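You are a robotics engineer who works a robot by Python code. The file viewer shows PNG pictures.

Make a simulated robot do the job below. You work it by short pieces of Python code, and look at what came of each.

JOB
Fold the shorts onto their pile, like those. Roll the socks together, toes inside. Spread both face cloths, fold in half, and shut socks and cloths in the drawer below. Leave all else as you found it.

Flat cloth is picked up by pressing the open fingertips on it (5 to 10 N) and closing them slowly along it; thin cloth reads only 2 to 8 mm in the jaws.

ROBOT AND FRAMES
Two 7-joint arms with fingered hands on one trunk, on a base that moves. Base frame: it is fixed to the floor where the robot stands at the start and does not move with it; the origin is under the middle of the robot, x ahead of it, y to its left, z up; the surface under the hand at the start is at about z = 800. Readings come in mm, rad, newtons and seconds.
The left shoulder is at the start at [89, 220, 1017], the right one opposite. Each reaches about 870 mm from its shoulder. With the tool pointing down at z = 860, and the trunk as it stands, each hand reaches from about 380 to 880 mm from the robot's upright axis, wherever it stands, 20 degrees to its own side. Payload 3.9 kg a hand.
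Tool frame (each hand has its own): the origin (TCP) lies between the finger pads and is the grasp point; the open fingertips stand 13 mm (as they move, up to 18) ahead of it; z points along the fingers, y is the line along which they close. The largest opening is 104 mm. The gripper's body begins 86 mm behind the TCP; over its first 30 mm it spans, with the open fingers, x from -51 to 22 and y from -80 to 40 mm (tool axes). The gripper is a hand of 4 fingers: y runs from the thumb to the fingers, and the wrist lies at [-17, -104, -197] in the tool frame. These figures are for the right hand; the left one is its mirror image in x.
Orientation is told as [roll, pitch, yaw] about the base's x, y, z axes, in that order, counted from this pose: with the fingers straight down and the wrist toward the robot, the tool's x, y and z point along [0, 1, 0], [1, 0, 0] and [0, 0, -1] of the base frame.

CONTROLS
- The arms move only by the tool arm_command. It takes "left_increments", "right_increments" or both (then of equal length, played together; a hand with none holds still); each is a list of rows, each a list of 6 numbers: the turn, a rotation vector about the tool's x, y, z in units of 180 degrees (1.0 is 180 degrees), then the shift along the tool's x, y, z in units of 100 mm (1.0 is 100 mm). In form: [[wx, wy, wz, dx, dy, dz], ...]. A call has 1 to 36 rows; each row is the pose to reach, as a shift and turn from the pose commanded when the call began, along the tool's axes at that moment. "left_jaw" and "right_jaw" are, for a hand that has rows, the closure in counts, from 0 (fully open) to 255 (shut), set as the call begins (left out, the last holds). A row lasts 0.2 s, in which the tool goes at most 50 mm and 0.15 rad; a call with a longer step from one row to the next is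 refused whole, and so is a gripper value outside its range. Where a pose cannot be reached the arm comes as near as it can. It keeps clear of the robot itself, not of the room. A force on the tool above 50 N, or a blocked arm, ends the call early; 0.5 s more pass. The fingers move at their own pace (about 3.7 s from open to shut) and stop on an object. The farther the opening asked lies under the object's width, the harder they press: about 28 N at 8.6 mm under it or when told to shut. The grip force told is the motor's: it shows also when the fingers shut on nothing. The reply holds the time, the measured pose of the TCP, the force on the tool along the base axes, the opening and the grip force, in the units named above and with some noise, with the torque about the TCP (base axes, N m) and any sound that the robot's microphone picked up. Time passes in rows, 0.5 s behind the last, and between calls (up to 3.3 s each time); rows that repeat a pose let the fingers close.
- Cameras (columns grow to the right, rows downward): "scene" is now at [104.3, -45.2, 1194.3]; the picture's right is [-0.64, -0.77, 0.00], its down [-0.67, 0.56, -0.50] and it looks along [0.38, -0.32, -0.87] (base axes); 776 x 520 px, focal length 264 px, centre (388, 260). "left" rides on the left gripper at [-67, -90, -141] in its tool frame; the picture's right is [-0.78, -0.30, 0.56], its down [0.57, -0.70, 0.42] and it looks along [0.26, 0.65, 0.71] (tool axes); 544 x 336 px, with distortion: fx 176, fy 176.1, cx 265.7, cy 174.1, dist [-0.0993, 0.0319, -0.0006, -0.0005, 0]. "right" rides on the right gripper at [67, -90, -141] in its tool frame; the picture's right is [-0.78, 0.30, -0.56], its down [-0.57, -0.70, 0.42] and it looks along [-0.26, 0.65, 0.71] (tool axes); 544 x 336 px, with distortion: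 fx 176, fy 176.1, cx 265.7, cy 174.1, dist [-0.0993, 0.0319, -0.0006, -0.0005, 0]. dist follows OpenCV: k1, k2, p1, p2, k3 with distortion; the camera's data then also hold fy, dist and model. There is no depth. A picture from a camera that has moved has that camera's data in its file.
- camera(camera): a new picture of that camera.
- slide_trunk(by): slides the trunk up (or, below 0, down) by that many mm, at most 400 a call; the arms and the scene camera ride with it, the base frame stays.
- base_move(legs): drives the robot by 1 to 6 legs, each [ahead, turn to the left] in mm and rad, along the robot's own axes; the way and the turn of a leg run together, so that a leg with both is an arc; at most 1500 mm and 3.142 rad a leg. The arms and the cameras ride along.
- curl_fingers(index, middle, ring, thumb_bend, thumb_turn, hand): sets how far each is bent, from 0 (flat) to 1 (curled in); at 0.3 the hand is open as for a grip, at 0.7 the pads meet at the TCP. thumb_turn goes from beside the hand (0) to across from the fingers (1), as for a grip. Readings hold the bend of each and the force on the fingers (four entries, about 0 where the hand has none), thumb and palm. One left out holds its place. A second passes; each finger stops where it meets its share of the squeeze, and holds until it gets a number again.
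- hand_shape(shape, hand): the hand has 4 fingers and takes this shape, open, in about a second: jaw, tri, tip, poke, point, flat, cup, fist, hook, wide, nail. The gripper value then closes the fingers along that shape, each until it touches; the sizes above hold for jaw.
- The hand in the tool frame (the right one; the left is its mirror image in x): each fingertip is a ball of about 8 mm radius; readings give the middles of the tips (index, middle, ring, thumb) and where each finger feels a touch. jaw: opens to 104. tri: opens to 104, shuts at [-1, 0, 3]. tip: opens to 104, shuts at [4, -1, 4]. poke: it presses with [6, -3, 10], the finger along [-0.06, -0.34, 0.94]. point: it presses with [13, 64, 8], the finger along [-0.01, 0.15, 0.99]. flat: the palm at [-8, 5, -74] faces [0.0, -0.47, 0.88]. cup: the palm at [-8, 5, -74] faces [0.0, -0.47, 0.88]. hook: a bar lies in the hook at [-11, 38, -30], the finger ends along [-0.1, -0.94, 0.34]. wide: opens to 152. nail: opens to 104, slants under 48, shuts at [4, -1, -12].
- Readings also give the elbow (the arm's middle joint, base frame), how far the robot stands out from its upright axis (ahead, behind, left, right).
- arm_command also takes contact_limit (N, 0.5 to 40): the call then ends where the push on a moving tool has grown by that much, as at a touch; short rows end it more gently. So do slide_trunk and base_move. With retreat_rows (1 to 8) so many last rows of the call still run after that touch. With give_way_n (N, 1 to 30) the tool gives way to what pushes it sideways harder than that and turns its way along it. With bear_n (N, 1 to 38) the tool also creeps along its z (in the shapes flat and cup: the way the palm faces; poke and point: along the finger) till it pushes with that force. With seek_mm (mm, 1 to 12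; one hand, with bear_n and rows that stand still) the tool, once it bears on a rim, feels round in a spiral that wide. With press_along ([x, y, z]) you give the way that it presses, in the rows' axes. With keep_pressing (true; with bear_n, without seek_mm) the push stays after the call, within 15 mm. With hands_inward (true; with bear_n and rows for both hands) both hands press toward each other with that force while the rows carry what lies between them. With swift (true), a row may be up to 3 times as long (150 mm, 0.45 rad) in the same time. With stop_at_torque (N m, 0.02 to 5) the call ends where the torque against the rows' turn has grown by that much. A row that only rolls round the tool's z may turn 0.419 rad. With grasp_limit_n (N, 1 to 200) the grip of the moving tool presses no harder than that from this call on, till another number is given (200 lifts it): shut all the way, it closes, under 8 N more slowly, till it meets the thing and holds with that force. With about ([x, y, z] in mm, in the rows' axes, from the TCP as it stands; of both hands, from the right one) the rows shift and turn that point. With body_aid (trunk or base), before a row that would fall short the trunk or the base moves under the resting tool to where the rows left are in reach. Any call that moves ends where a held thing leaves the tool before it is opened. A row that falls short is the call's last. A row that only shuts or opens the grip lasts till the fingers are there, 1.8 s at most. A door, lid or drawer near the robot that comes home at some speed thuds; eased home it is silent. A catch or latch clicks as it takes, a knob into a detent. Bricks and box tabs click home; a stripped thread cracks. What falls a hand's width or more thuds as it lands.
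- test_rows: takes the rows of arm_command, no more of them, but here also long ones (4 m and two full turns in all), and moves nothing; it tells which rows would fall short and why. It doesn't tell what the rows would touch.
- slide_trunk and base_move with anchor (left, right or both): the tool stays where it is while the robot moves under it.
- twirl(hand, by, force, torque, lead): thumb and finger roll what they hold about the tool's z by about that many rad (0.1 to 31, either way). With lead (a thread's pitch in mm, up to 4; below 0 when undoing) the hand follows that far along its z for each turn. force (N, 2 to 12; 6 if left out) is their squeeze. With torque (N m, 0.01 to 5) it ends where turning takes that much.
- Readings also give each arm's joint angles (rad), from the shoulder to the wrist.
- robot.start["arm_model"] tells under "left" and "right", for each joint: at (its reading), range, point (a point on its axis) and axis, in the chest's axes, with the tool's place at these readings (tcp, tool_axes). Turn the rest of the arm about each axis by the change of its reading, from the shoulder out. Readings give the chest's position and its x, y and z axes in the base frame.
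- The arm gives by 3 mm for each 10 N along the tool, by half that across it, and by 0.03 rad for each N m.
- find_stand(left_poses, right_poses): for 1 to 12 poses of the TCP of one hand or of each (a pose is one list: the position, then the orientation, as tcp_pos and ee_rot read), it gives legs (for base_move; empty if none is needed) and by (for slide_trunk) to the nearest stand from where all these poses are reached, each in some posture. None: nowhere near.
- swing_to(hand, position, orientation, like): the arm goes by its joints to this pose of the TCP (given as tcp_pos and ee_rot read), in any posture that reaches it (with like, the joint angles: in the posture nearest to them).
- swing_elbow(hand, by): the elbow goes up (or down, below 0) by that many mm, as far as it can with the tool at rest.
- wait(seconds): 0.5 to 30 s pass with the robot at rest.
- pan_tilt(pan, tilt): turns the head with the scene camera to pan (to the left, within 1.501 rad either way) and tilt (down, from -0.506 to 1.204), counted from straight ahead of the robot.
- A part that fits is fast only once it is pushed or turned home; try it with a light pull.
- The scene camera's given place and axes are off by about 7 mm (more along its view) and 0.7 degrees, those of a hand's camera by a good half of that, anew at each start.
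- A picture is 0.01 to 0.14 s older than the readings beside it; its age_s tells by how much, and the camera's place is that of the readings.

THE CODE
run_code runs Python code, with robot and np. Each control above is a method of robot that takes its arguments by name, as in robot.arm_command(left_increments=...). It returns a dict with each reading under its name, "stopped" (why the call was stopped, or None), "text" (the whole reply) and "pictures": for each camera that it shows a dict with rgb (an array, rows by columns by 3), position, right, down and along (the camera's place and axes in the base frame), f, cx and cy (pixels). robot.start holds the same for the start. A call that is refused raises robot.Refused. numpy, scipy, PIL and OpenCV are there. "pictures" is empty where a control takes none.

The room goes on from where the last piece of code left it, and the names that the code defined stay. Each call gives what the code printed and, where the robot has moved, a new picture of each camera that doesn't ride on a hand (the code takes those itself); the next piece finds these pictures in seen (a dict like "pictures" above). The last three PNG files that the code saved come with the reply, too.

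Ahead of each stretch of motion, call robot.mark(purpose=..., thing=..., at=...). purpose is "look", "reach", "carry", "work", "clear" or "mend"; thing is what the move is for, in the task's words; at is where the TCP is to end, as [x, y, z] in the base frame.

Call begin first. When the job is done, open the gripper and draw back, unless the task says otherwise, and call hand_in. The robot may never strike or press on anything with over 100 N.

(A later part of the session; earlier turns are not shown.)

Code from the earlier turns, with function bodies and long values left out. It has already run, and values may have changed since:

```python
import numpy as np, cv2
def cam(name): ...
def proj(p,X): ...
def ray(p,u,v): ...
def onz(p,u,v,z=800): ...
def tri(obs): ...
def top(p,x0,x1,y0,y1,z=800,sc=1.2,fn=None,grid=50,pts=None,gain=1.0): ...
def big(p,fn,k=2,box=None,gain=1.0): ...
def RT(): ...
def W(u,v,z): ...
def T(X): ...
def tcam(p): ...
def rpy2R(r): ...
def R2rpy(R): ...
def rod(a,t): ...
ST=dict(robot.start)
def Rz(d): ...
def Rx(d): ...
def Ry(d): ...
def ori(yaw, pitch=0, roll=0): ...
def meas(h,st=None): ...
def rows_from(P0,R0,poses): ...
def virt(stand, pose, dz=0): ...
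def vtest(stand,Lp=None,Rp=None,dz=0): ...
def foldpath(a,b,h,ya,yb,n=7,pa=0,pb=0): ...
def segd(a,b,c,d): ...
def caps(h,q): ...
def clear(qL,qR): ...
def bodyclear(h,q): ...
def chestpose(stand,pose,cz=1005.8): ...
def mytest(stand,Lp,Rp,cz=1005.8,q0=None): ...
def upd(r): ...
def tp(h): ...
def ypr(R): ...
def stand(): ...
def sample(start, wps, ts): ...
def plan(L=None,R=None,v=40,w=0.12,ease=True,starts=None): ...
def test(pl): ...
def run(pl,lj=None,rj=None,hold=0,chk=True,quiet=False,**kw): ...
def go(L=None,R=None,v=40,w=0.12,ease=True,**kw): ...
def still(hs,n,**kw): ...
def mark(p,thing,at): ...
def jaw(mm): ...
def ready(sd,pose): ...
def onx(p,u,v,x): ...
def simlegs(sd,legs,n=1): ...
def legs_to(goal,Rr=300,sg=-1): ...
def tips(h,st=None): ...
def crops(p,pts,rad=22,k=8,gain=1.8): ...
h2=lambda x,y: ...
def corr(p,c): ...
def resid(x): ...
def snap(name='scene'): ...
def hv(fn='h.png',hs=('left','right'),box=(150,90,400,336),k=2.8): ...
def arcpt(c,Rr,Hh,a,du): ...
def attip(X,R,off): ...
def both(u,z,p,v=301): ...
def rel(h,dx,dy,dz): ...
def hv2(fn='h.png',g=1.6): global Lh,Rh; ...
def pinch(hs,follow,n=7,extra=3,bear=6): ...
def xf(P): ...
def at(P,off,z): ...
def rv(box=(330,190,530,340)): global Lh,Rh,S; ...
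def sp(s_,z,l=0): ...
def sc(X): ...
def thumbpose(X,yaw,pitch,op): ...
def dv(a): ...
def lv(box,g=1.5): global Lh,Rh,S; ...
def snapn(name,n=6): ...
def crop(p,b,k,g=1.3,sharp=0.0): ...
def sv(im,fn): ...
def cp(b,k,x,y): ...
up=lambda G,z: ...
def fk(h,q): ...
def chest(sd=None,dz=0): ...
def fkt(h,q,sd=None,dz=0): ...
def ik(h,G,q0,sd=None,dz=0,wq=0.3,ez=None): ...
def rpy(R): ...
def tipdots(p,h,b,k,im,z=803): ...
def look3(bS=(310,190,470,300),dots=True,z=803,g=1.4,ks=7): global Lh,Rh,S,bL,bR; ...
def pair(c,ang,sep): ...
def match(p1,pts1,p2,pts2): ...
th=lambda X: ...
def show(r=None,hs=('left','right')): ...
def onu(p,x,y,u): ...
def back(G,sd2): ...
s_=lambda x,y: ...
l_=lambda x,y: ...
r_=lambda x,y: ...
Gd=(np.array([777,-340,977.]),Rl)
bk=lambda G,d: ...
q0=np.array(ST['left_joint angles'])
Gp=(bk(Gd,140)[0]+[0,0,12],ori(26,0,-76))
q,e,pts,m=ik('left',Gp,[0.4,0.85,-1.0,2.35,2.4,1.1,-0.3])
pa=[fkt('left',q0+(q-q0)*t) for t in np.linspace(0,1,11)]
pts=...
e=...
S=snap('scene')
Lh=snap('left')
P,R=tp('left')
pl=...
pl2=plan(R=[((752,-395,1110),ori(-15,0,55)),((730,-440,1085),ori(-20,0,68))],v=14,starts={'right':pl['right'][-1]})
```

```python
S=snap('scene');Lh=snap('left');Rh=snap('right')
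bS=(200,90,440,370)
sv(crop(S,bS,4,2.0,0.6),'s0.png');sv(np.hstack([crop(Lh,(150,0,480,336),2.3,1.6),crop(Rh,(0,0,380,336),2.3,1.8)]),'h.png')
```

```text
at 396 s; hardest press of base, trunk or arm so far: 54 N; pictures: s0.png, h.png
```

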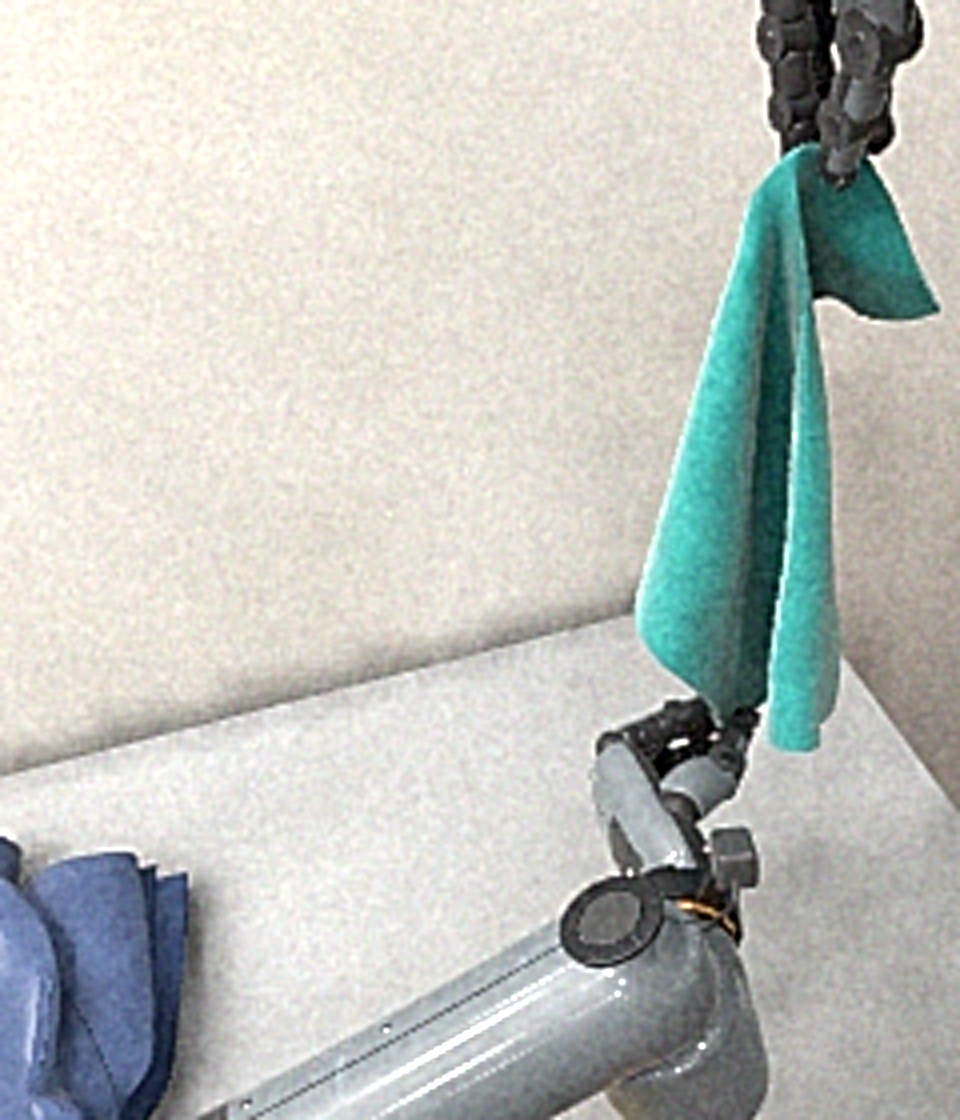

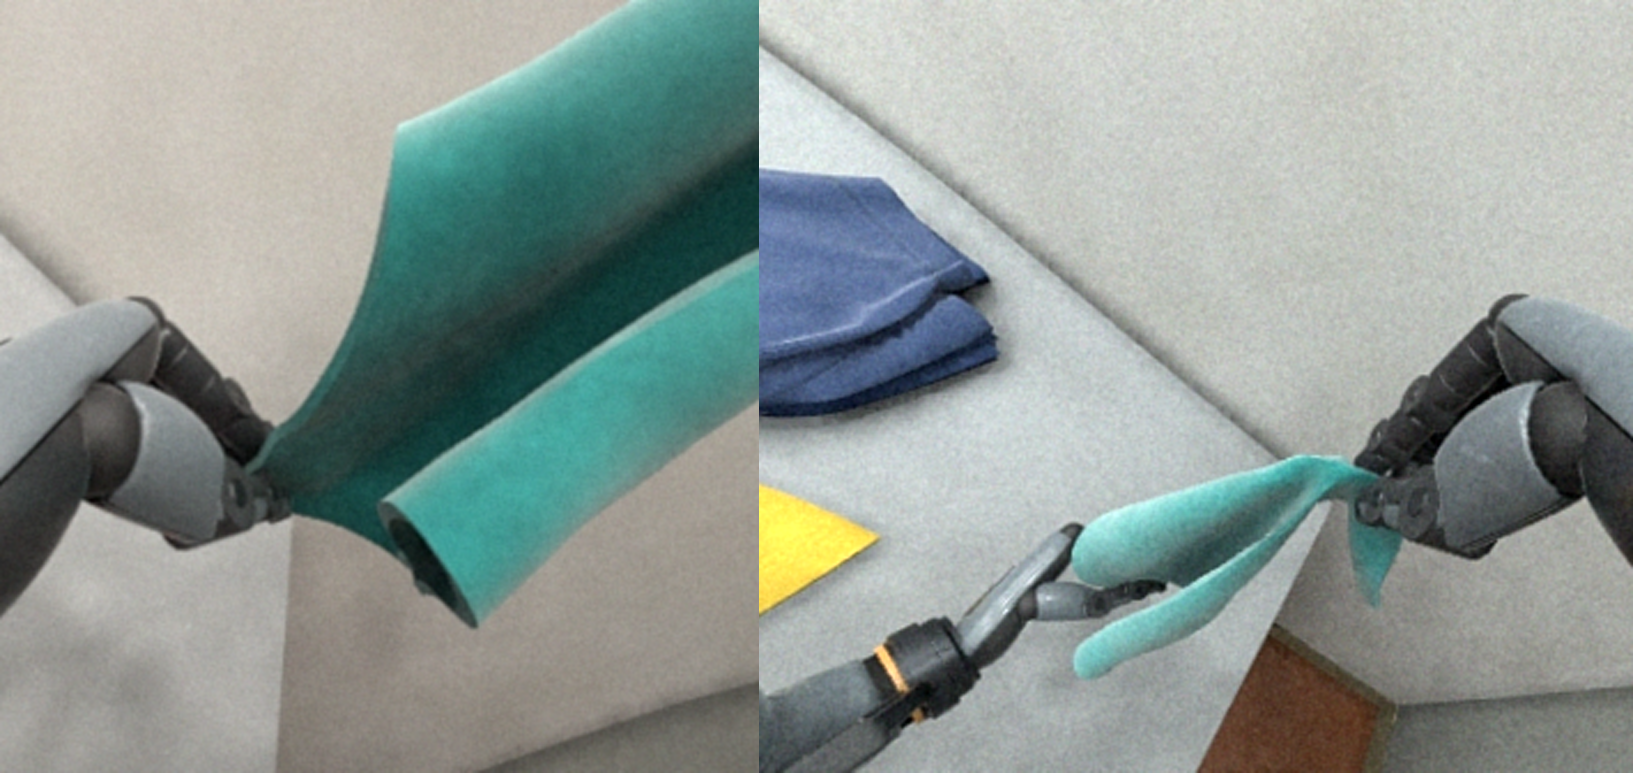

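```python
def jpath(h,G,like=None,n=8,q0=None,ez=None):
    q0=np.array(ST[h+'_joint angles']) if q0 is None else q0
    q,e,pts,m=ik(h,G,like if like is not None else q0,ez=ez)
    out=[fkt(h,q0+(q-q0)*t) for t in np.linspace(0,1,n+1)[1:]]
    return [(P,R) for P,R,_ in out[:-1]]+[G],q,e,m,np.array([o[2][3] for o in out])
print(ST['left_joint angles'],ST['right_joint angles'])
GT=(np.array([745,-215,1290.]),ori(0,0,-5))
wl,q,e,m,el=jpath('left',GT,like=[1.5,0.9,-1.0,2.0,2.0,-1.0,0]);print(q.round(2),e,m)
for (P,R),E in zip(wl,el): print(P.round(),ypr(R).round(),E.round())
print(test(plan(L=wl,v=30))[:300])
```

```text
[0.543, 0.485, -0.953, 1.93, 2.478, 1.183, -0.312] [1.902, 1.257, -1.306, 1.89, 1.604, -1.117, 0.721]
[ 1.9  1.1 -1.2  2.   1.5 -1.7  1.6] 0.0008157123668646478 0.30378179195338717
[ 755. -400. 1087.] [ 12.   9. -99.] [ 589.  117. 1039.]
[ 698. -437. 1157.] [ -11.   19. -101.] [ 621.  115. 1085.]
[ 641. -448. 1183.] [-36.  22. -89.] [ 642.  116. 1136.]
[ 609. -435. 1179.] [-54.  14. -72.] [ 654.  118. 1189.]
[ 614. -404. 1169.] [-59.   0. -54.] [ 656.  122. 1242.]
[ 652. -356. 1175.] [-48. -11. -35.] [ 649.  129. 1292.]
[ 704. -293. 1215.] [-26. -11. -16.] [ 633.  140. 1338.]
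[ 745. -215. 1290.] [ 0. -0. -5.] [ 610.  154. 1377.]
every row is in reach
at 396 s; hardest press of base, trunk or arm so far: 54 N; pictures: scene
```

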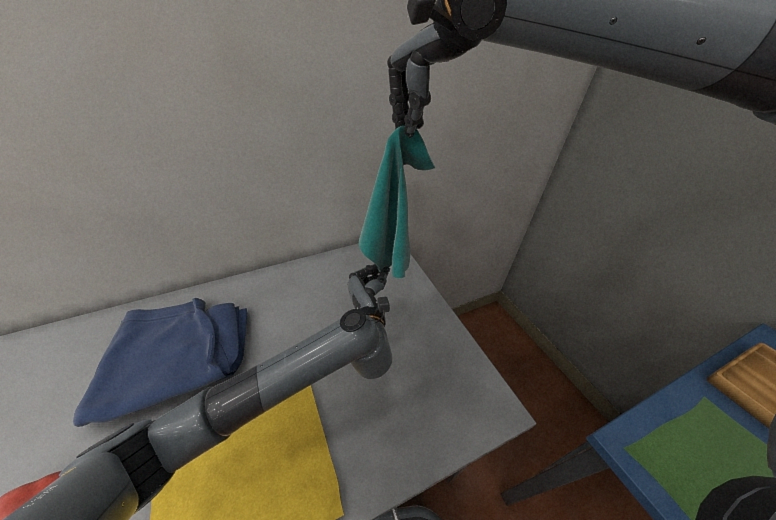

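```python
Rw=[((768,-440,1265),ori(4,6,15)),((765,-470,1195),ori(-5,3,35)),((755,-385,1105),ori(-15,0,55))]
good=[]
for y1,r1 in ((10,-80),(0,-75),(-10,-80),(-20,-75)):
  for y2,r2 in ((-10,-45),(-25,-50),(-40,-45)):
    Lw=[((765,-290,1040),ori(y1,0,r1)),((750,-230,1150),ori(y2,0,r2)),((745,-215,1290),ori(-12,0,-8))]
    t=test(plan(L=Lw,v=30));print(y1,r1,y2,r2,t[:60], t[t.find('('):][:60] if '(' in t else '')
    if 'every' in t: good.append(Lw)
```

```text
10 -80 -10 -45 left hand would fall short: row 4, 5, 6, 7, 8, 9, 10, 11, 12 (row 4: joint 5 at its end (1 is at the shoulder); short by 
10 -80 -25 -50 left hand would fall short: row 4, 5, 6, 7, 8, 9, 10, 11, 12 (row 4: joint 5 at its end (1 is at the shoulder); short by 
10 -80 -40 -45 left hand would fall short: row 4, 5, 6, 7, 8 (row 4: joint  (row 4: joint 5 at its end (1 is at the shoulder); short by 
0 -75 -10 -45 left hand would fall short: row 4, 5, 6, 7, 8, 9, 10, 11, 12 (row 4: joint 5 at its end (1 is at the shoulder); short by 
0 -75 -25 -50 left hand would fall short: row 5, 6, 7, 13 (row 5: joint 5  (row 5: joint 5 at its end (1 is at the shoulder); short by 
0 -75 -40 -45 left hand would fall short: row 5 (row 5: joint 5 at its end (row 5: joint 5 at its end (1 is at the shoulder); short by 
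-10 -80 -10 -45 left hand would fall short: row 12, 13, 14, 15, 16, 17, 18,  (row 12: joint 3, 5 at its end (1 is at the shoulder); short
-10 -80 -25 -50 every row is in reach 
-10 -80 -40 -45 every row is in reach 
-20 -75 -10 -45 left hand would fall short: row 13, 14, 15, 16, 17, 18, 19,  (row 13: joint 3, 5 at its end (1 is at the shoulder); short
-20 -75 -25 -50 left hand would fall short: row 15 (row 15: joint 3 at its e (row 15: joint 3 at its end (1 is at the shoulder); short by
-20 -75 -40 -45 every row is in reach
at 396 s; hardest press of base, trunk or arm so far: 54 N; pictures: scene
```

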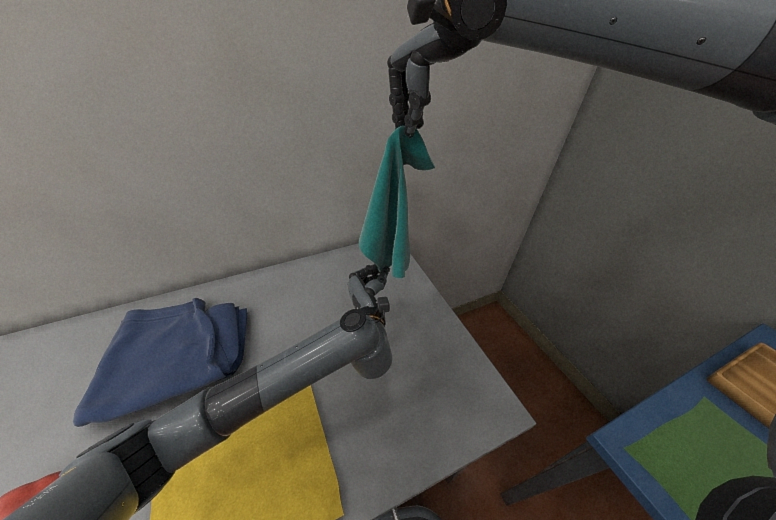

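```python
Lw=[((765,-290,1040),ori(-12,0,-82)),((750,-230,1150),ori(-36,0,-48)),((745,-215,1290),ori(-12,0,-8))]
Rw=[((768,-445,1265),ori(4,6,15)),((765,-475,1195),ori(0,3,35)),((755,-385,1105),ori(-5,0,55))]
pl=plan(L=Lw,R=Rw,v=30,w=0.12)
print([round(np.linalg.norm(a[0]-b[0])) for a,b in zip(pl['left'],pl['right'])])
pl2=plan(R=[((753,-395,1110),ori(-5,0,55)),((735,-430,1085),ori(-8,0,68))],v=14,starts={'right':pl['right'][-1]})
t=test({'right':pl['right']+pl2['right'],'left':pl['left']+[pl['left'][-1]]*len(pl2['right'])});print(t[:300]);assert 'every' in t
r=run(pl);assert not r['stopped']
r=run({'right':[tp('right')]*2+pl2['right']},rj=jaw(45),hold=1)
print(ST['left_joint angles'],ST['right_joint angles'])
S=snap('scene');Lh=snap('left');Rh=snap('right')
bS=(200,90,440,370)
sv(crop(S,bS,4,2.0,0.6),'s0.png');sv(np.hstack([crop(Lh,(150,0,480,336),2.3,1.6),crop(Rh,(0,0,380,336),2.3,1.8)]),'h.png')
```

```text
[314, 310, 304, 297, 290, 282, 275, 269, 262, 256, 253, 251, 250, 248, 245, 242, 240, 239, 242, 247, 251]
every row is in reach
t 401.0 stopped: None | left joints allow a turn about the tool's z of: [2.793, -1.92] right joints allow a turn about the tool's z of: [2.618, -2.094] hardest press of base, trunk or arm so far: 54 N stops so far: 1
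  left [ 745.  -214.5 1289.7] ypr [-11.8   0.1  -8.2] F [-0.7  0.2 -0.3] open 0.0 grip 27.8 ff [0.1, 0.0, 0.0, 0.0, 0.0, 0.0]
  right [ 755.2 -385.2 1104.7] ypr [-5.2  0.1 55.1] F [-0.7  1.8 -1.2] open 0.0 grip 28.2 ff [0.1, 0.1, 0.0, 0.1, 0.1, 0.0]
  elbows [ 503.  170. 1481.] [ 302. -630. 1275.] chest z 1215.0
t 404.6 stopped: None | right joints allow a turn about the tool's z of: [2.618, -1.92] hardest press of base, trunk or arm so far: 54 N stops so far: 1
  right [ 734.9 -430.1 1085.9] ypr [-7.8  0.1 67.8] F [-1.   2.  -0.7] open 44.9 grip 0.1 ff [0.0, 0.0, 0.0, 0.0, 0.0, 0.1]
  elbows [ 503.  170. 1482.] [ 267. -640. 1225.] chest z 1216.4
[2.669, 1.183, -2.056, 2.053, 1.878, -1.058, 1.386] [0.86, 1.45, -0.887, 1.847, 2.637, -0.51, 0.164]
at 406 s; hardest press of base, trunk or arm so far: 54 N; pictures: scene, s0.png, h.png
```

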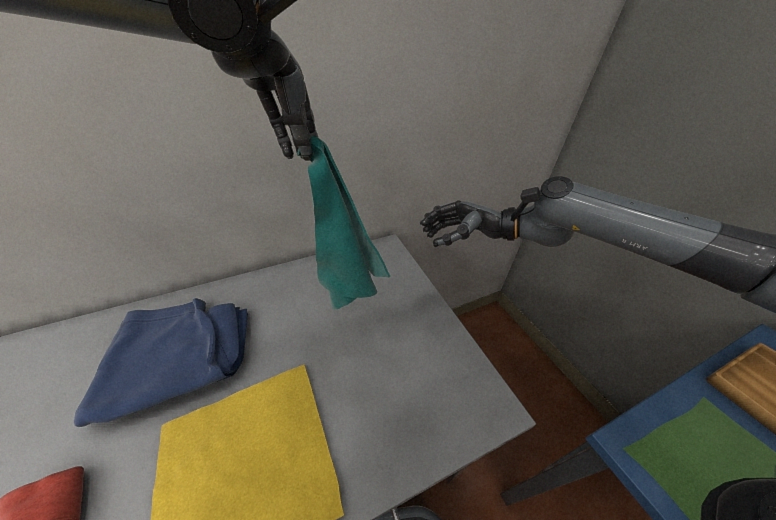

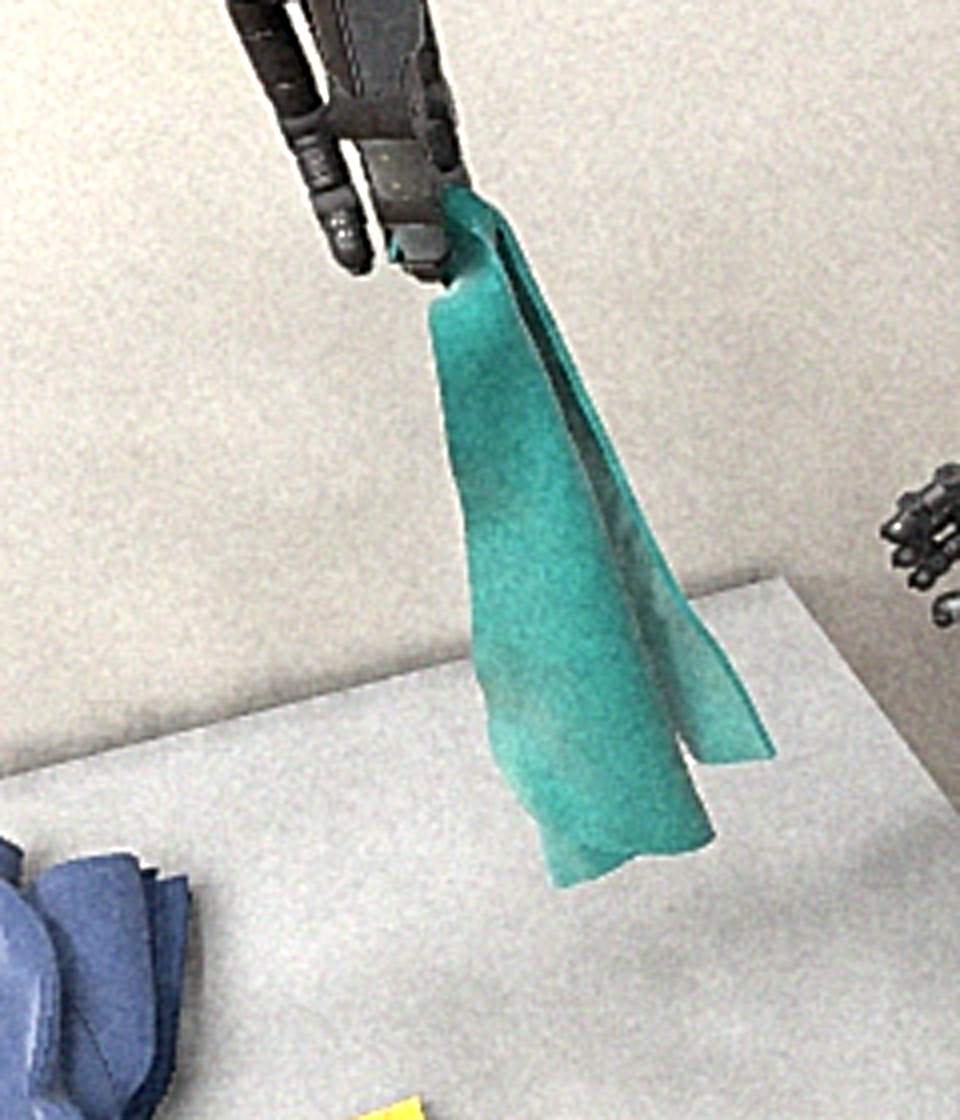

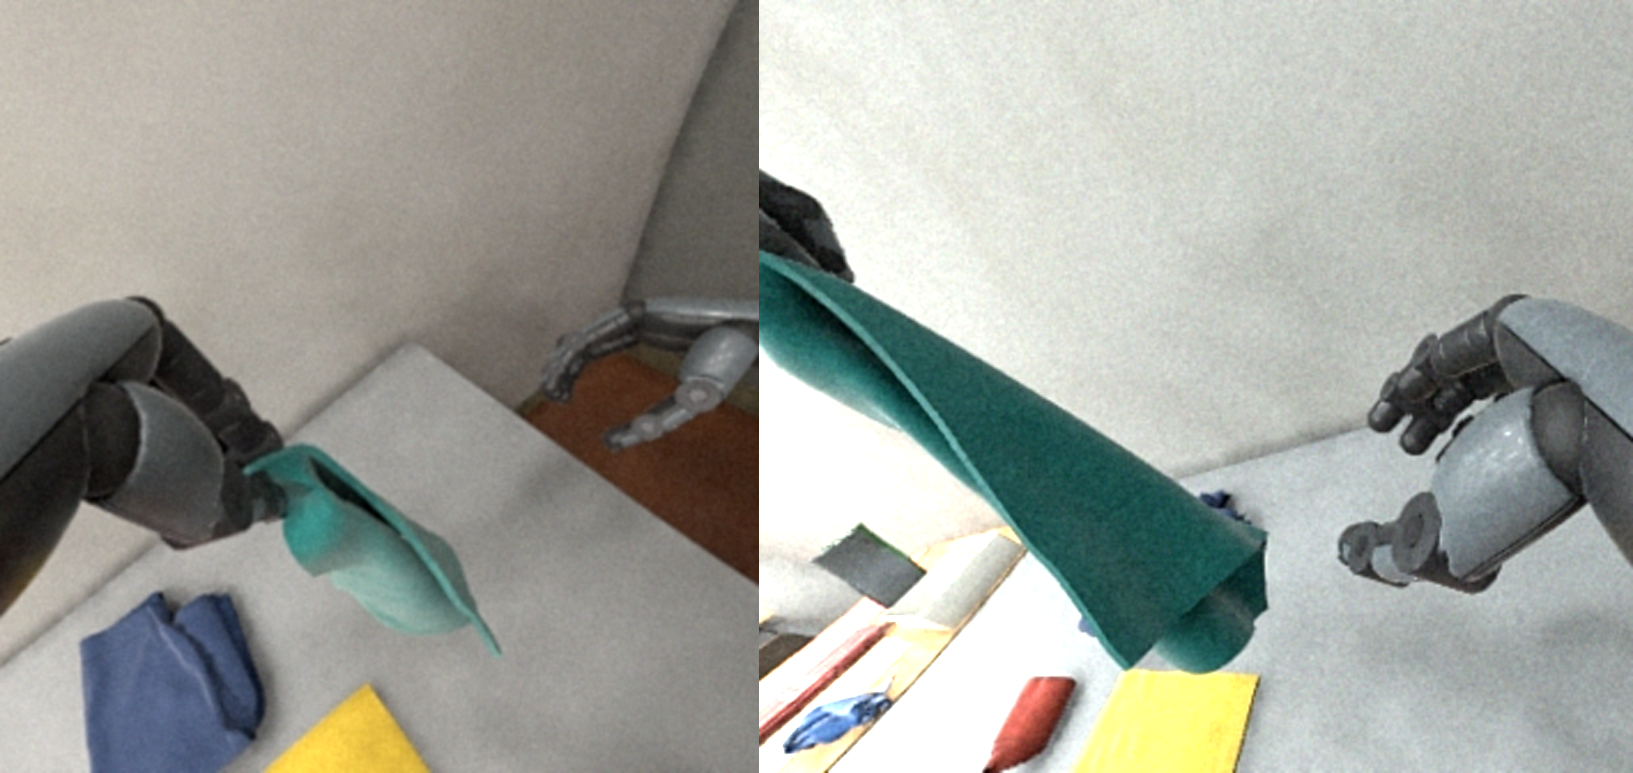

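```python
S=snapn('scene',3);Lh=snapn('left',3);Rh=snapn('right',3)
bS=(300,190,420,320);bL=(250,180,400,300);bR=(60,160,260,310)
sv(crop(S,bS,7,2.0,0.6),'s0.png');sv(crop(Lh,bL,6,1.6,0.6),'l.png');sv(crop(Rh,bR,5,2.4,0.6),'r.png')
```

```text
at 413 s; hardest press of base, trunk or arm so far: 54 N; pictures: s0.png, l.png, r.png
```

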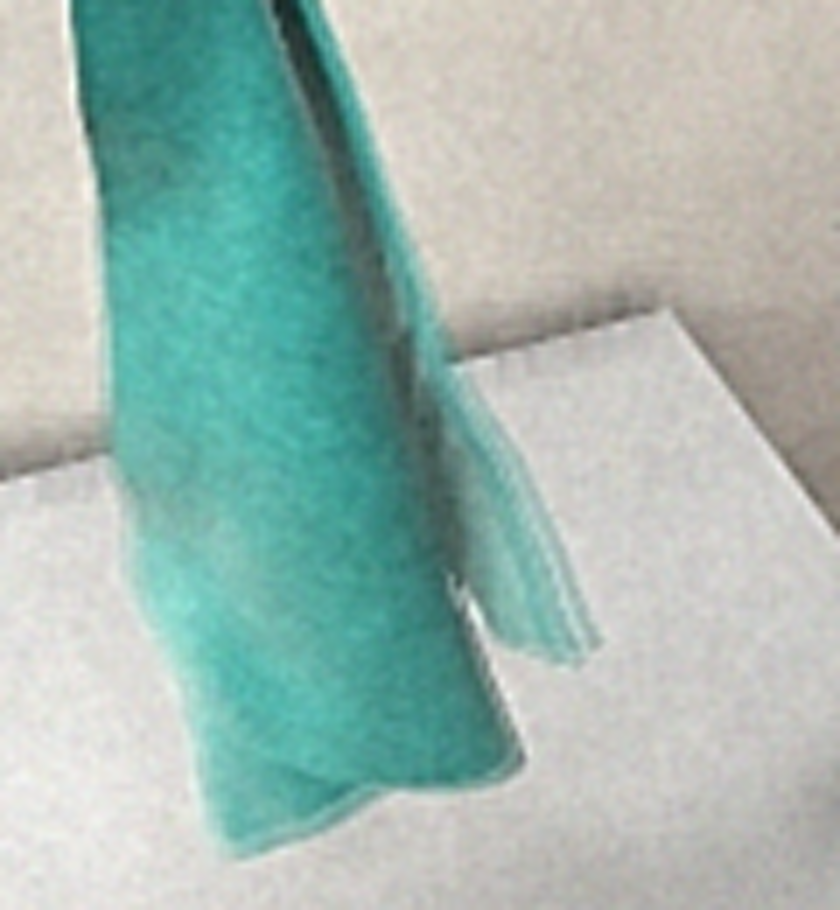

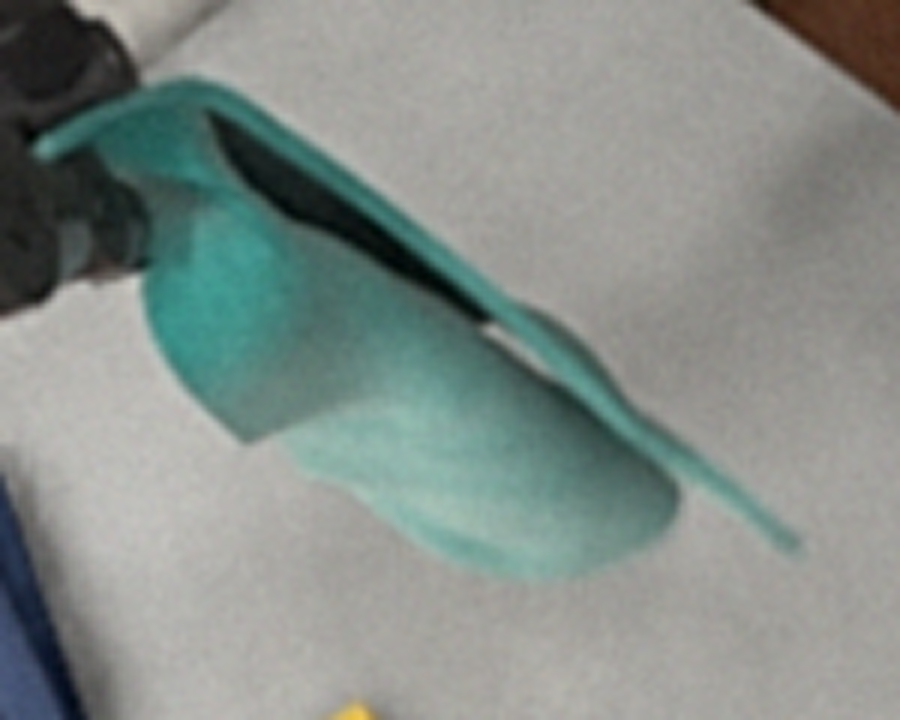

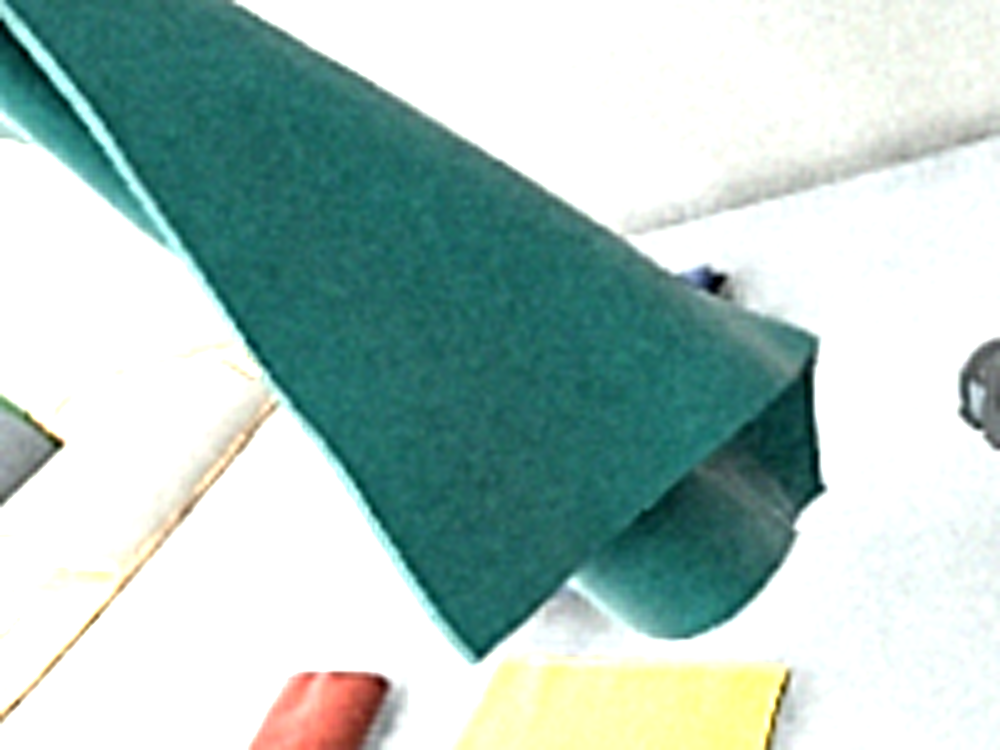

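```python
s_=lambda x,y:(S,*cp(bS,7,x,y));l_=lambda x,y:(Lh,*cp(bL,6,x,y));r_=lambda x,y:(Rh,*cp(bR,5,x,y))
K_=tri([s_(588,657),l_(800,548),r_(478,660)]);print('corner',K_)
print('bottom',[onz(Rh,*cp(bR,5,x,y),K_[0][2]+dz).round() for x,y,dz in [(580,570,-3),(700,460,-6),(805,368,-10)]])
print(match(s_,[(545,655),(500,640)],r_,[(478,660),(580,570),(700,460),(805,368)]))
print('hem',match(s_,[(570,590),(530,500),(480,410),(420,290)],r_,[(478,660),(380,530),(280,390),(180,250),(80,110),(0,0)]))
print('cone',match(s_,[(520,765),(470,630)],r_,[(720,630),(670,638),(600,605),(560,580),(400,500)]))
print(S['position'],Rh['position'],Lh['position'])
```

```text
corner (array([ 649.8, -283.7, 1076.4]), [1.2924027676099374, 4.263297467188928, 3.6056993931931354])
bottom [array([ 675., -303., 1073.]), array([ 703., -325., 1070.]), array([ 729., -345., 1066.])]
[[ 664.1 -278.2 1066.9    0. ]
 [ 686.6 -273.4 1052.6    0.1]]
hem [[ 660.  -284.1 1092.5    0. ]
 [ 671.1 -278.5 1115.7    0.2]
 [ 682.7 -270.8 1138.7    0.1]
 [ 696.7 -262.6 1167.3    0. ]]
cone [[ 682.3 -275.3 1003.7    0.8]
 [ 678.7 -262.8 1068.5    0.1]]
[ 354.1 -164.9 1425.3] [ 632.1 -516.1 1202.7] [ 648.9 -242.2 1436.7]
at 413 s; hardest press of base, trunk or arm so far: 54 N; pictures: none, as the robot has not moved
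```

```python
PL,RL=tp('left');Kx=PL+Rz(58)@(K_[0]-PL);print(Kx)
Rr=ori(-16,0,80);Gk=(Kx+dv(73)*15+[0,0,4],Rr)
mark('reach','corner of the green face cloth',Gk[0])
pl=plan(L=[(PL,Rz(58)@RL)],R=[bk(Gk,85)],v=10,w=0.07)
print(len(pl['left']),test({'left':pl['left']+[pl['left'][-1]]*3,'right':pl['right']+[bk(Gk,50),bk(Gk,25),Gk]})[:300])
r=run(pl,rj=jaw(40))
print(ST['left_joint angles'],ST['right_joint angles'])
```

```text
[ 753.4 -331.6 1076.4]
16 every row is in reach
t 416.5 stopped: None | left joints allow a turn about the tool's z of: [3.84, -1.047] right joints allow a turn about the tool's z of: [2.967, -2.443] hardest press of base, trunk or arm so far: 54 N stops so far: 1
  left [ 744.2 -215.2 1289.1] ypr [46.   0.2 -8. ] F [-0.6  0.2 -0.8] open 0.0 grip 27.8 ff [0.0, 0.0, 0.1, 0.0, 0.0, 0.0]
  right [ 734.2 -397.9 1094.9] ypr [-16.   -0.3  80.1] F [-0.8  1.5 -0.5] open 39.7 grip 0.1 ff [0.0, 0.0, 0.0, 0.1, 0.0, 0.0]
  elbows [ 501.   63. 1506.] [ 244. -637. 1175.] chest z 1215.1
[2.655, 0.801, -2.016, 1.782, 2.039, -1.613, 2.267] [0.534, 1.365, -0.595, 2.025, 2.461, -0.267, 0.4]
at 417 s; hardest press of base, trunk or arm so far: 54 N; pictures: scene
```

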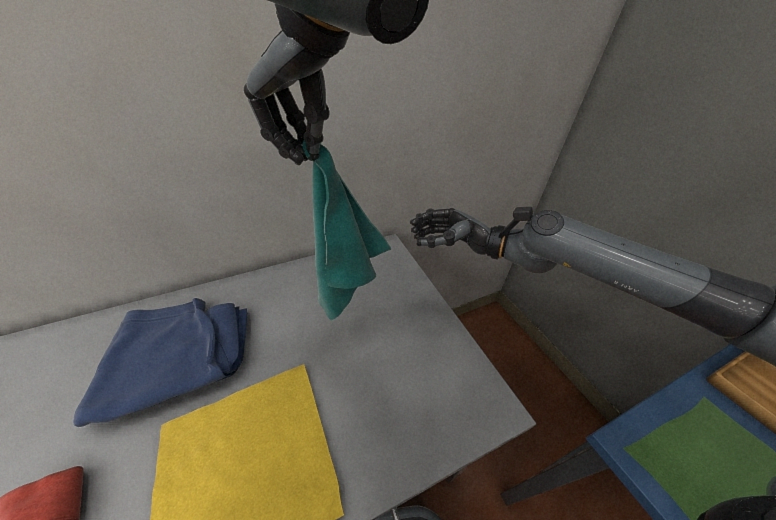

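```python
S=snapn('scene',2);Lh=snapn('left',2);Rh=snapn('right',2)
bS=(300,170,460,320);bL=(250,180,400,300);bR=(60,100,320,300)
sv(crop(S,bS,6,2.0,0.6),'s0.png');sv(crop(Lh,bL,6,1.6,0.6),'l.png');sv(crop(Rh,bR,4,1.8,0.6),'r.png')
```

```text
at 417 s; hardest press of base, trunk or arm so far: 54 N; pictures: s0.png, l.png, r.png
```

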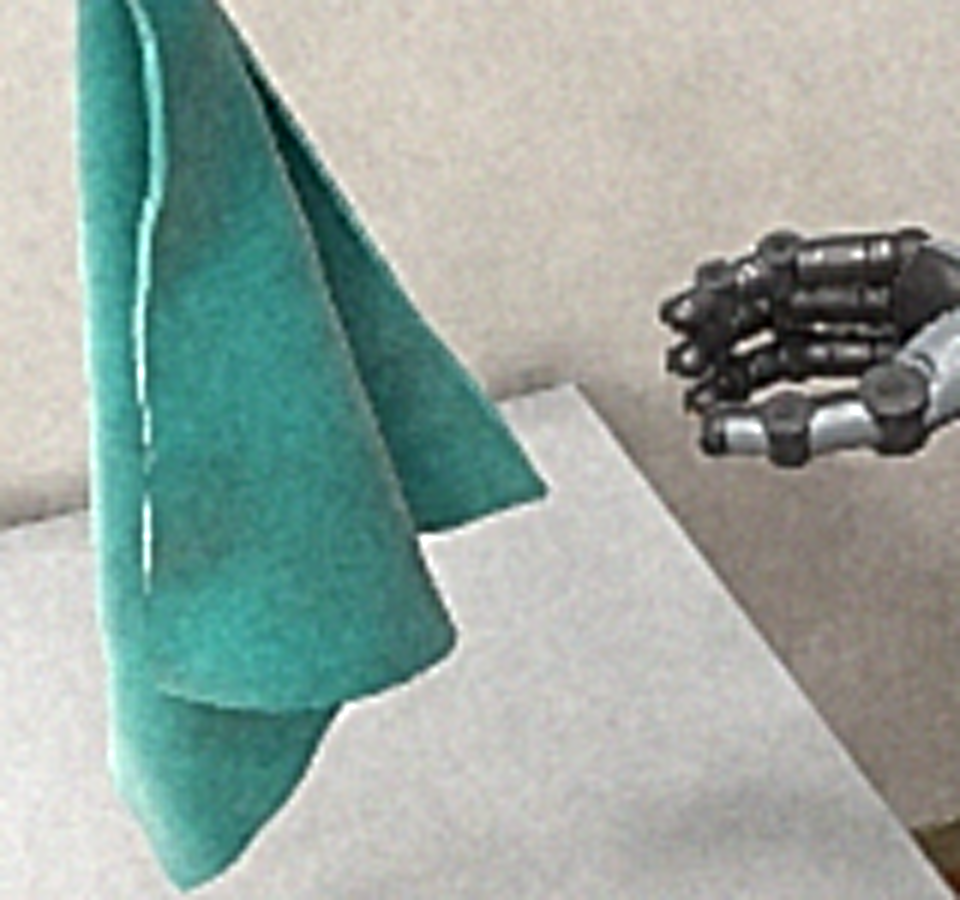

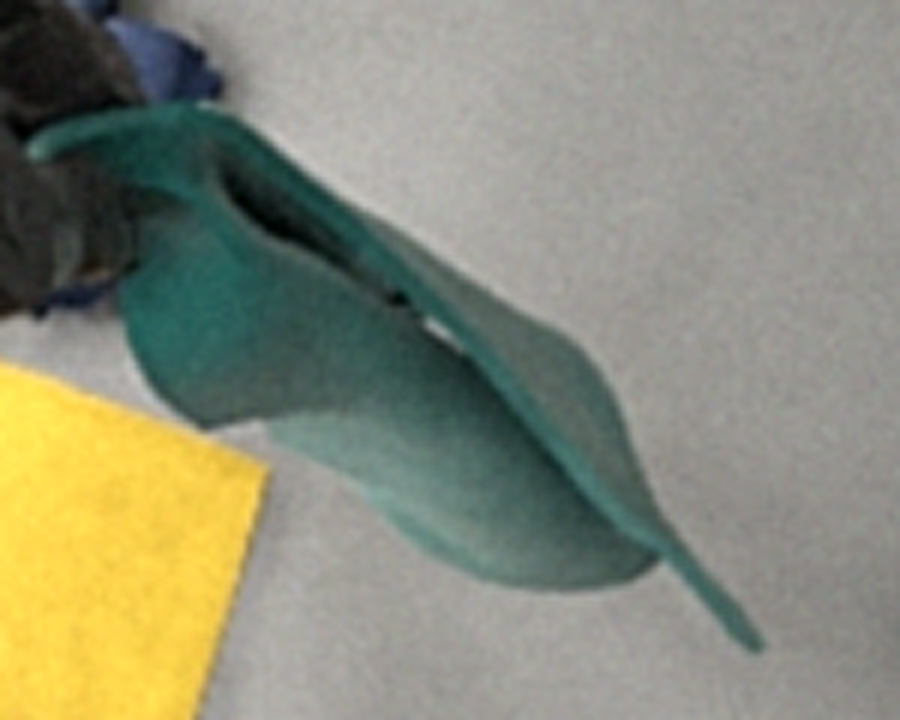

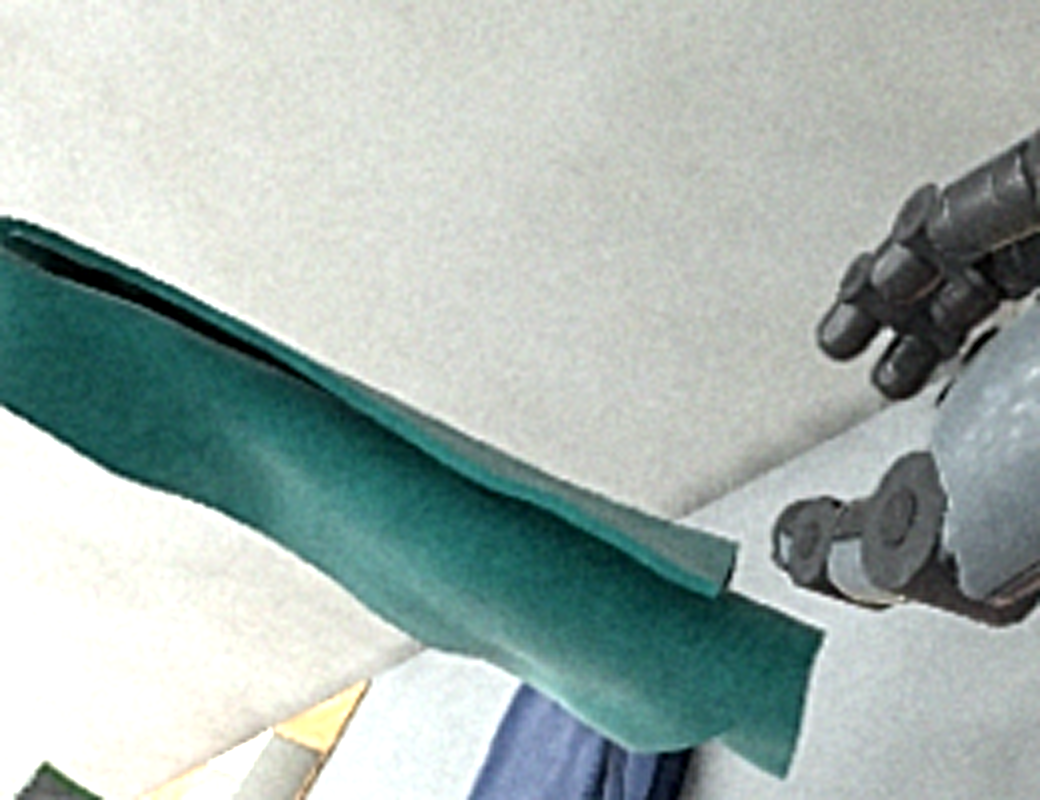

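```python
s_=lambda x,y:(S,*cp(bS,6,x,y));l_=lambda x,y:(Lh,*cp(bL,6,x,y));r_=lambda x,y:(Rh,*cp(bR,4,x,y))
K_=tri([s_(548,494),l_(760,650),r_(716,596)]);print('corner',K_)
bt=match(s_,[(490,514),(430,532)],r_,[(716,596),(728,570),(738,545)]);print(bt)
print('hem',match(s_,[(500,420),(450,355),(380,255)],r_,[(716,596),(620,540),(480,480),(340,395),(180,300)]))
Rr=ori(-24,0,80);Gk=(K_[0]+dv(66)*16+[0,0,4],Rr);print(Gk[0])
r=go(R=[bk(Gk,40),Gk],v=16)
S=snap('scene');Rh=snap('right')
sv(crop(S,bS,6,2.0,0.6),'s0.png');sv(crop(Rh,(120,100,380,300),4,1.8,0.6),'r.png')
```

```text
corner (array([ 720.9, -331.3, 1077.1]), [1.262350487988073, 1.4487441172226465, 1.1666272101803223])
[[ 735.  -314.9 1063.8    0. ]
 [ 748.  -297.2 1051.     0. ]]
hem [[ 729.7 -317.1 1107.5    0.1]
 [ 733.5 -302.2 1135.1    0.1]
 [ 741.4 -284.5 1171.1    0. ]]
[ 727.4 -316.7 1081.1]
t 419.4 stopped: None | right joints allow a turn about the tool's z of: [0.175, -0.349] hardest press of base, trunk or arm so far: 54 N stops so far: 1
  right [ 727.8 -317.1 1080.3] ypr [-24.1   0.1  79.9] F [-0.7  1.4 -0.3] open 39.7 grip 0.0 ff [0.0, 0.0, 0.0, 0.0, 0.0, 0.1]
  elbows [ 501.   62. 1504.] [ 291. -635. 1244.] chest z 1213.7
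at 420 s; hardest press of base, trunk or arm so far: 54 N; pictures: scene, s0.png, r.png
```

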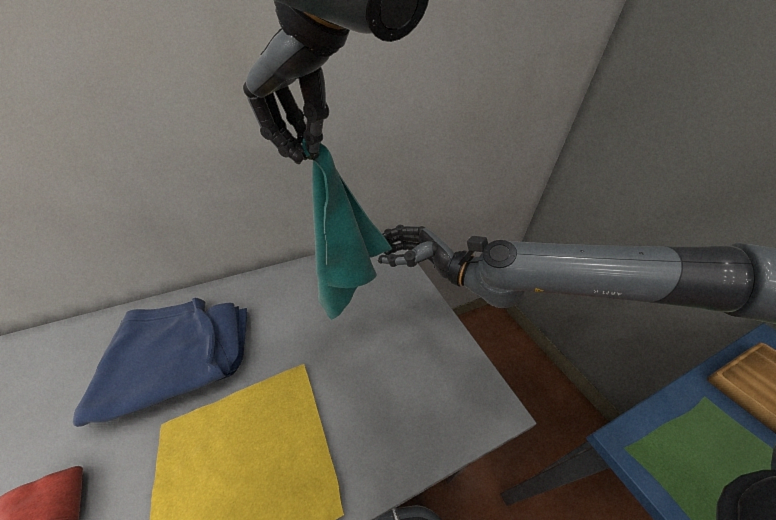

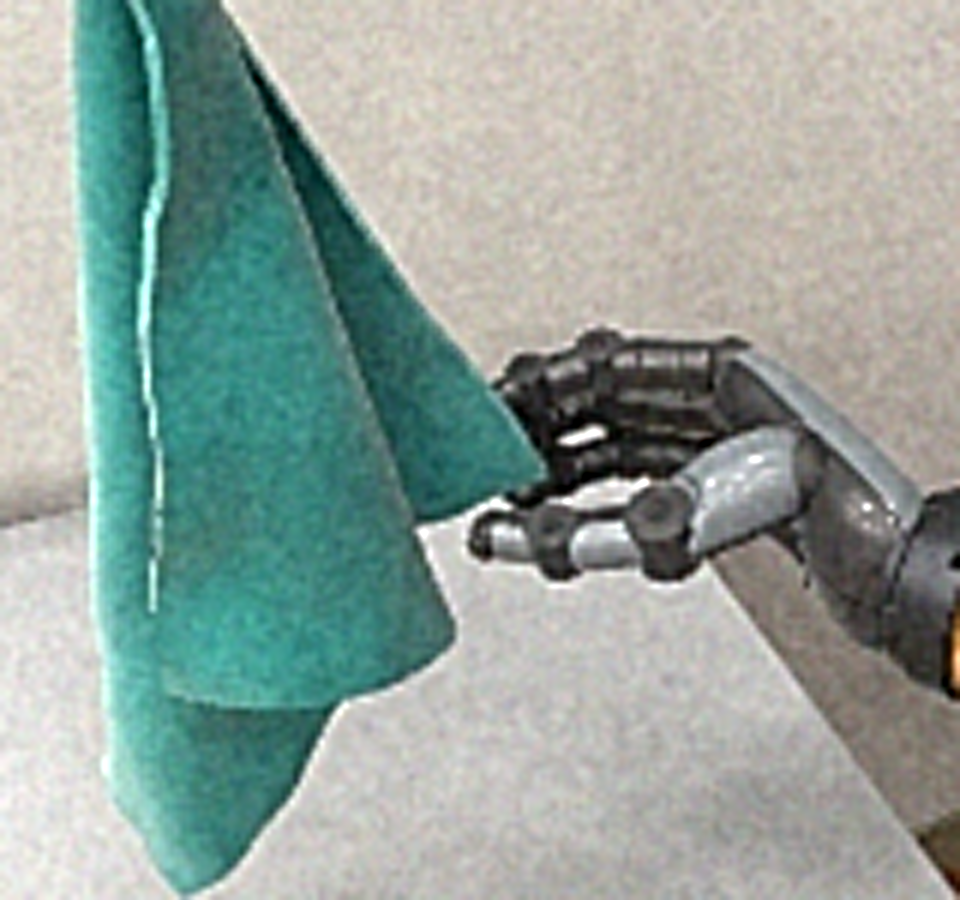

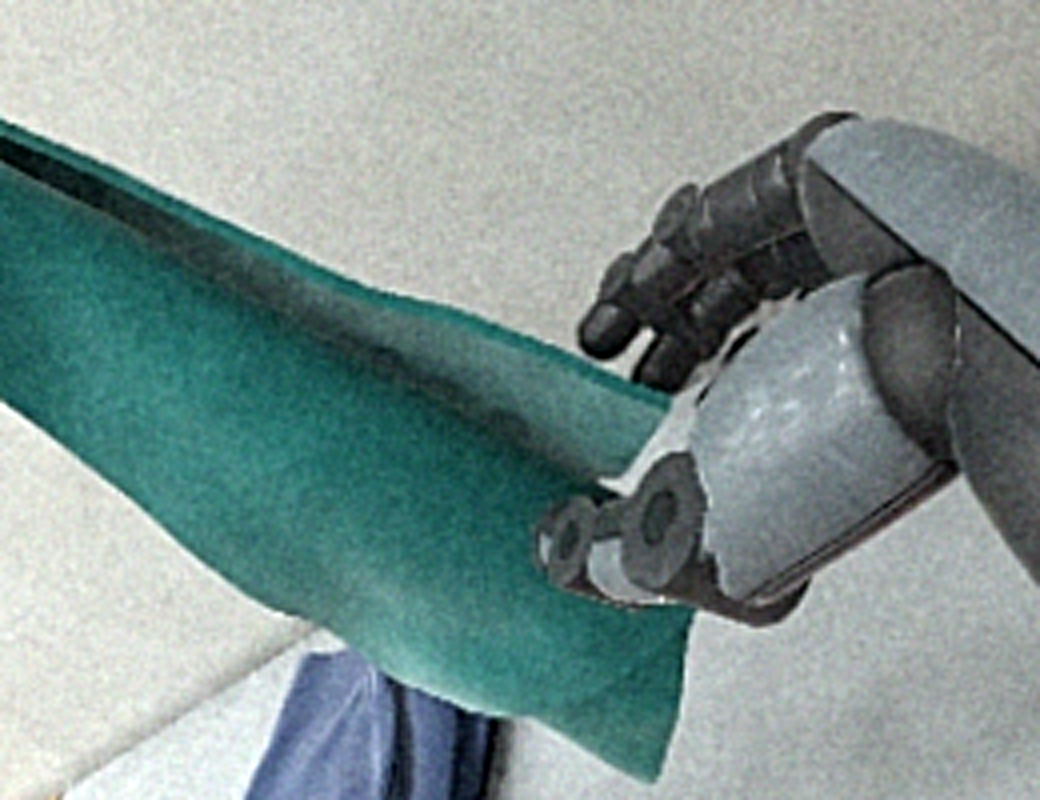

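```python
P,R=tp('right')
r=go(R=[(P+R@np.array([0,6,2.]),R)],v=1.1,ease=False,rj=255,hold=3);assert not r['stopped']
mark('work','spread the green face cloth',(750,-415,1125))
r=upd(robot.base_move(legs=[[-160,0.307]]));show(r);print(stand())
PL,RL=tp('left');PR,RR=tp('right')
ok=None
for ym,rm in ((5,48),(15,50),(25,50),(-5,45)):
    pl=plan(L=[((700,-95,1225),ori(28,0,-8)),((752,-157,1125),ori(-5,0,-5))],R=[((705,-295,1090),ori(ym,0,rm)),((752,-417,1125),ori(8,0,18))],v=28,w=0.11)
    t=test(pl);print(t[:200])
    if 'every' in t: ok=pl;break
print([round(np.linalg.norm(a[0]-b[0])) for a,b in zip(pl['left'],pl['right'])])
assert ok
r=run(pl,hold=1)
print(ST['left_joint angles'],ST['right_joint angles'])
S=snap('scene');sv(crop(S,(300,130,600,370),4,1.9,0.6),'s0.png');hv2()
```

```text
t 422.1 stopped: None | right joints allow a turn about the tool's z of: [0.175, -0.349] hardest press of base, trunk or arm so far: 54 N stops so far: 1
  right [ 734.  -317.6 1080.3] ypr [-24.1   0.1  79.9] F [-0.9  1.5 -0.1] open 0.0 grip 27.9 ff [0.0, 0.0, 0.0, 0.1, 0.0, 0.0]
  elbows [ 501.   62. 1504.] [ 296. -635. 1243.] chest z 1213.6
t 424.4 stopped: None | hardest press of base, trunk or arm so far: 54 N stops so far: 1
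  left [ 595.7  -24.7 1289.3] ypr [63.8  0.2 -8. ] F [-0.5  0.  -0.3] open 0.0 grip 28.0 ff [0.0, 0.0, 0.1, 0.1, 0.1, 0.1]
  right [ 616.9 -125.1 1080.3] ypr [-6.3  0.1 79.9] F [-1.   1.2 -0.2] open 0.0 grip 27.9 ff [0.0, 0.0, 0.0, 0.0, 0.0, 0.0]
  elbows [ 279.  165. 1504.] [ 296. -562. 1243.] chest z 1213.8
(np.float64(62.4261747281217), np.float64(-89.55725938646191), 0.38791511406622786)
every row is in reach
[234, 236, 237, 238, 238, 239, 240, 242, 243, 244, 246, 250, 256, 260]
t 428.8 stopped: None | left joints allow a turn about the tool's z of: [1.396, -1.047] right joints allow a turn about the tool's z of: [2.094, -0.873] hardest press of base, trunk or arm so far: 54 N stops so far: 1
  left [ 751.4 -159.6 1124.9] ypr [-5.1  0.2 -5. ] F [-0.5 -4.3 -0.4] open 0.0 grip 28.4 ff [0.0, 0.0, 0.0, 0.1, 0.0, 0.0]
  right [ 752.2 -416.2 1125.7] ypr [ 8.3 -0.  18.2] F [-0.1  4.8 -0.2] open 0.0 grip 28.2 ff [0.0, 0.0, 0.0, 0.0, 0.0, 0.0]
  elbows [ 405.  129. 1385.] [ 309. -542. 1310.] chest z 1213.7
[2.093, 0.553, -1.915, 1.41, 1.632, -0.831, 1.279] [1.574, 1.426, -1.477, 1.461, 2.0, -0.873, 0.26]
at 431 s; hardest press of base, trunk or arm so far: 54 N; pictures: scene, s0.png, h.png
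```

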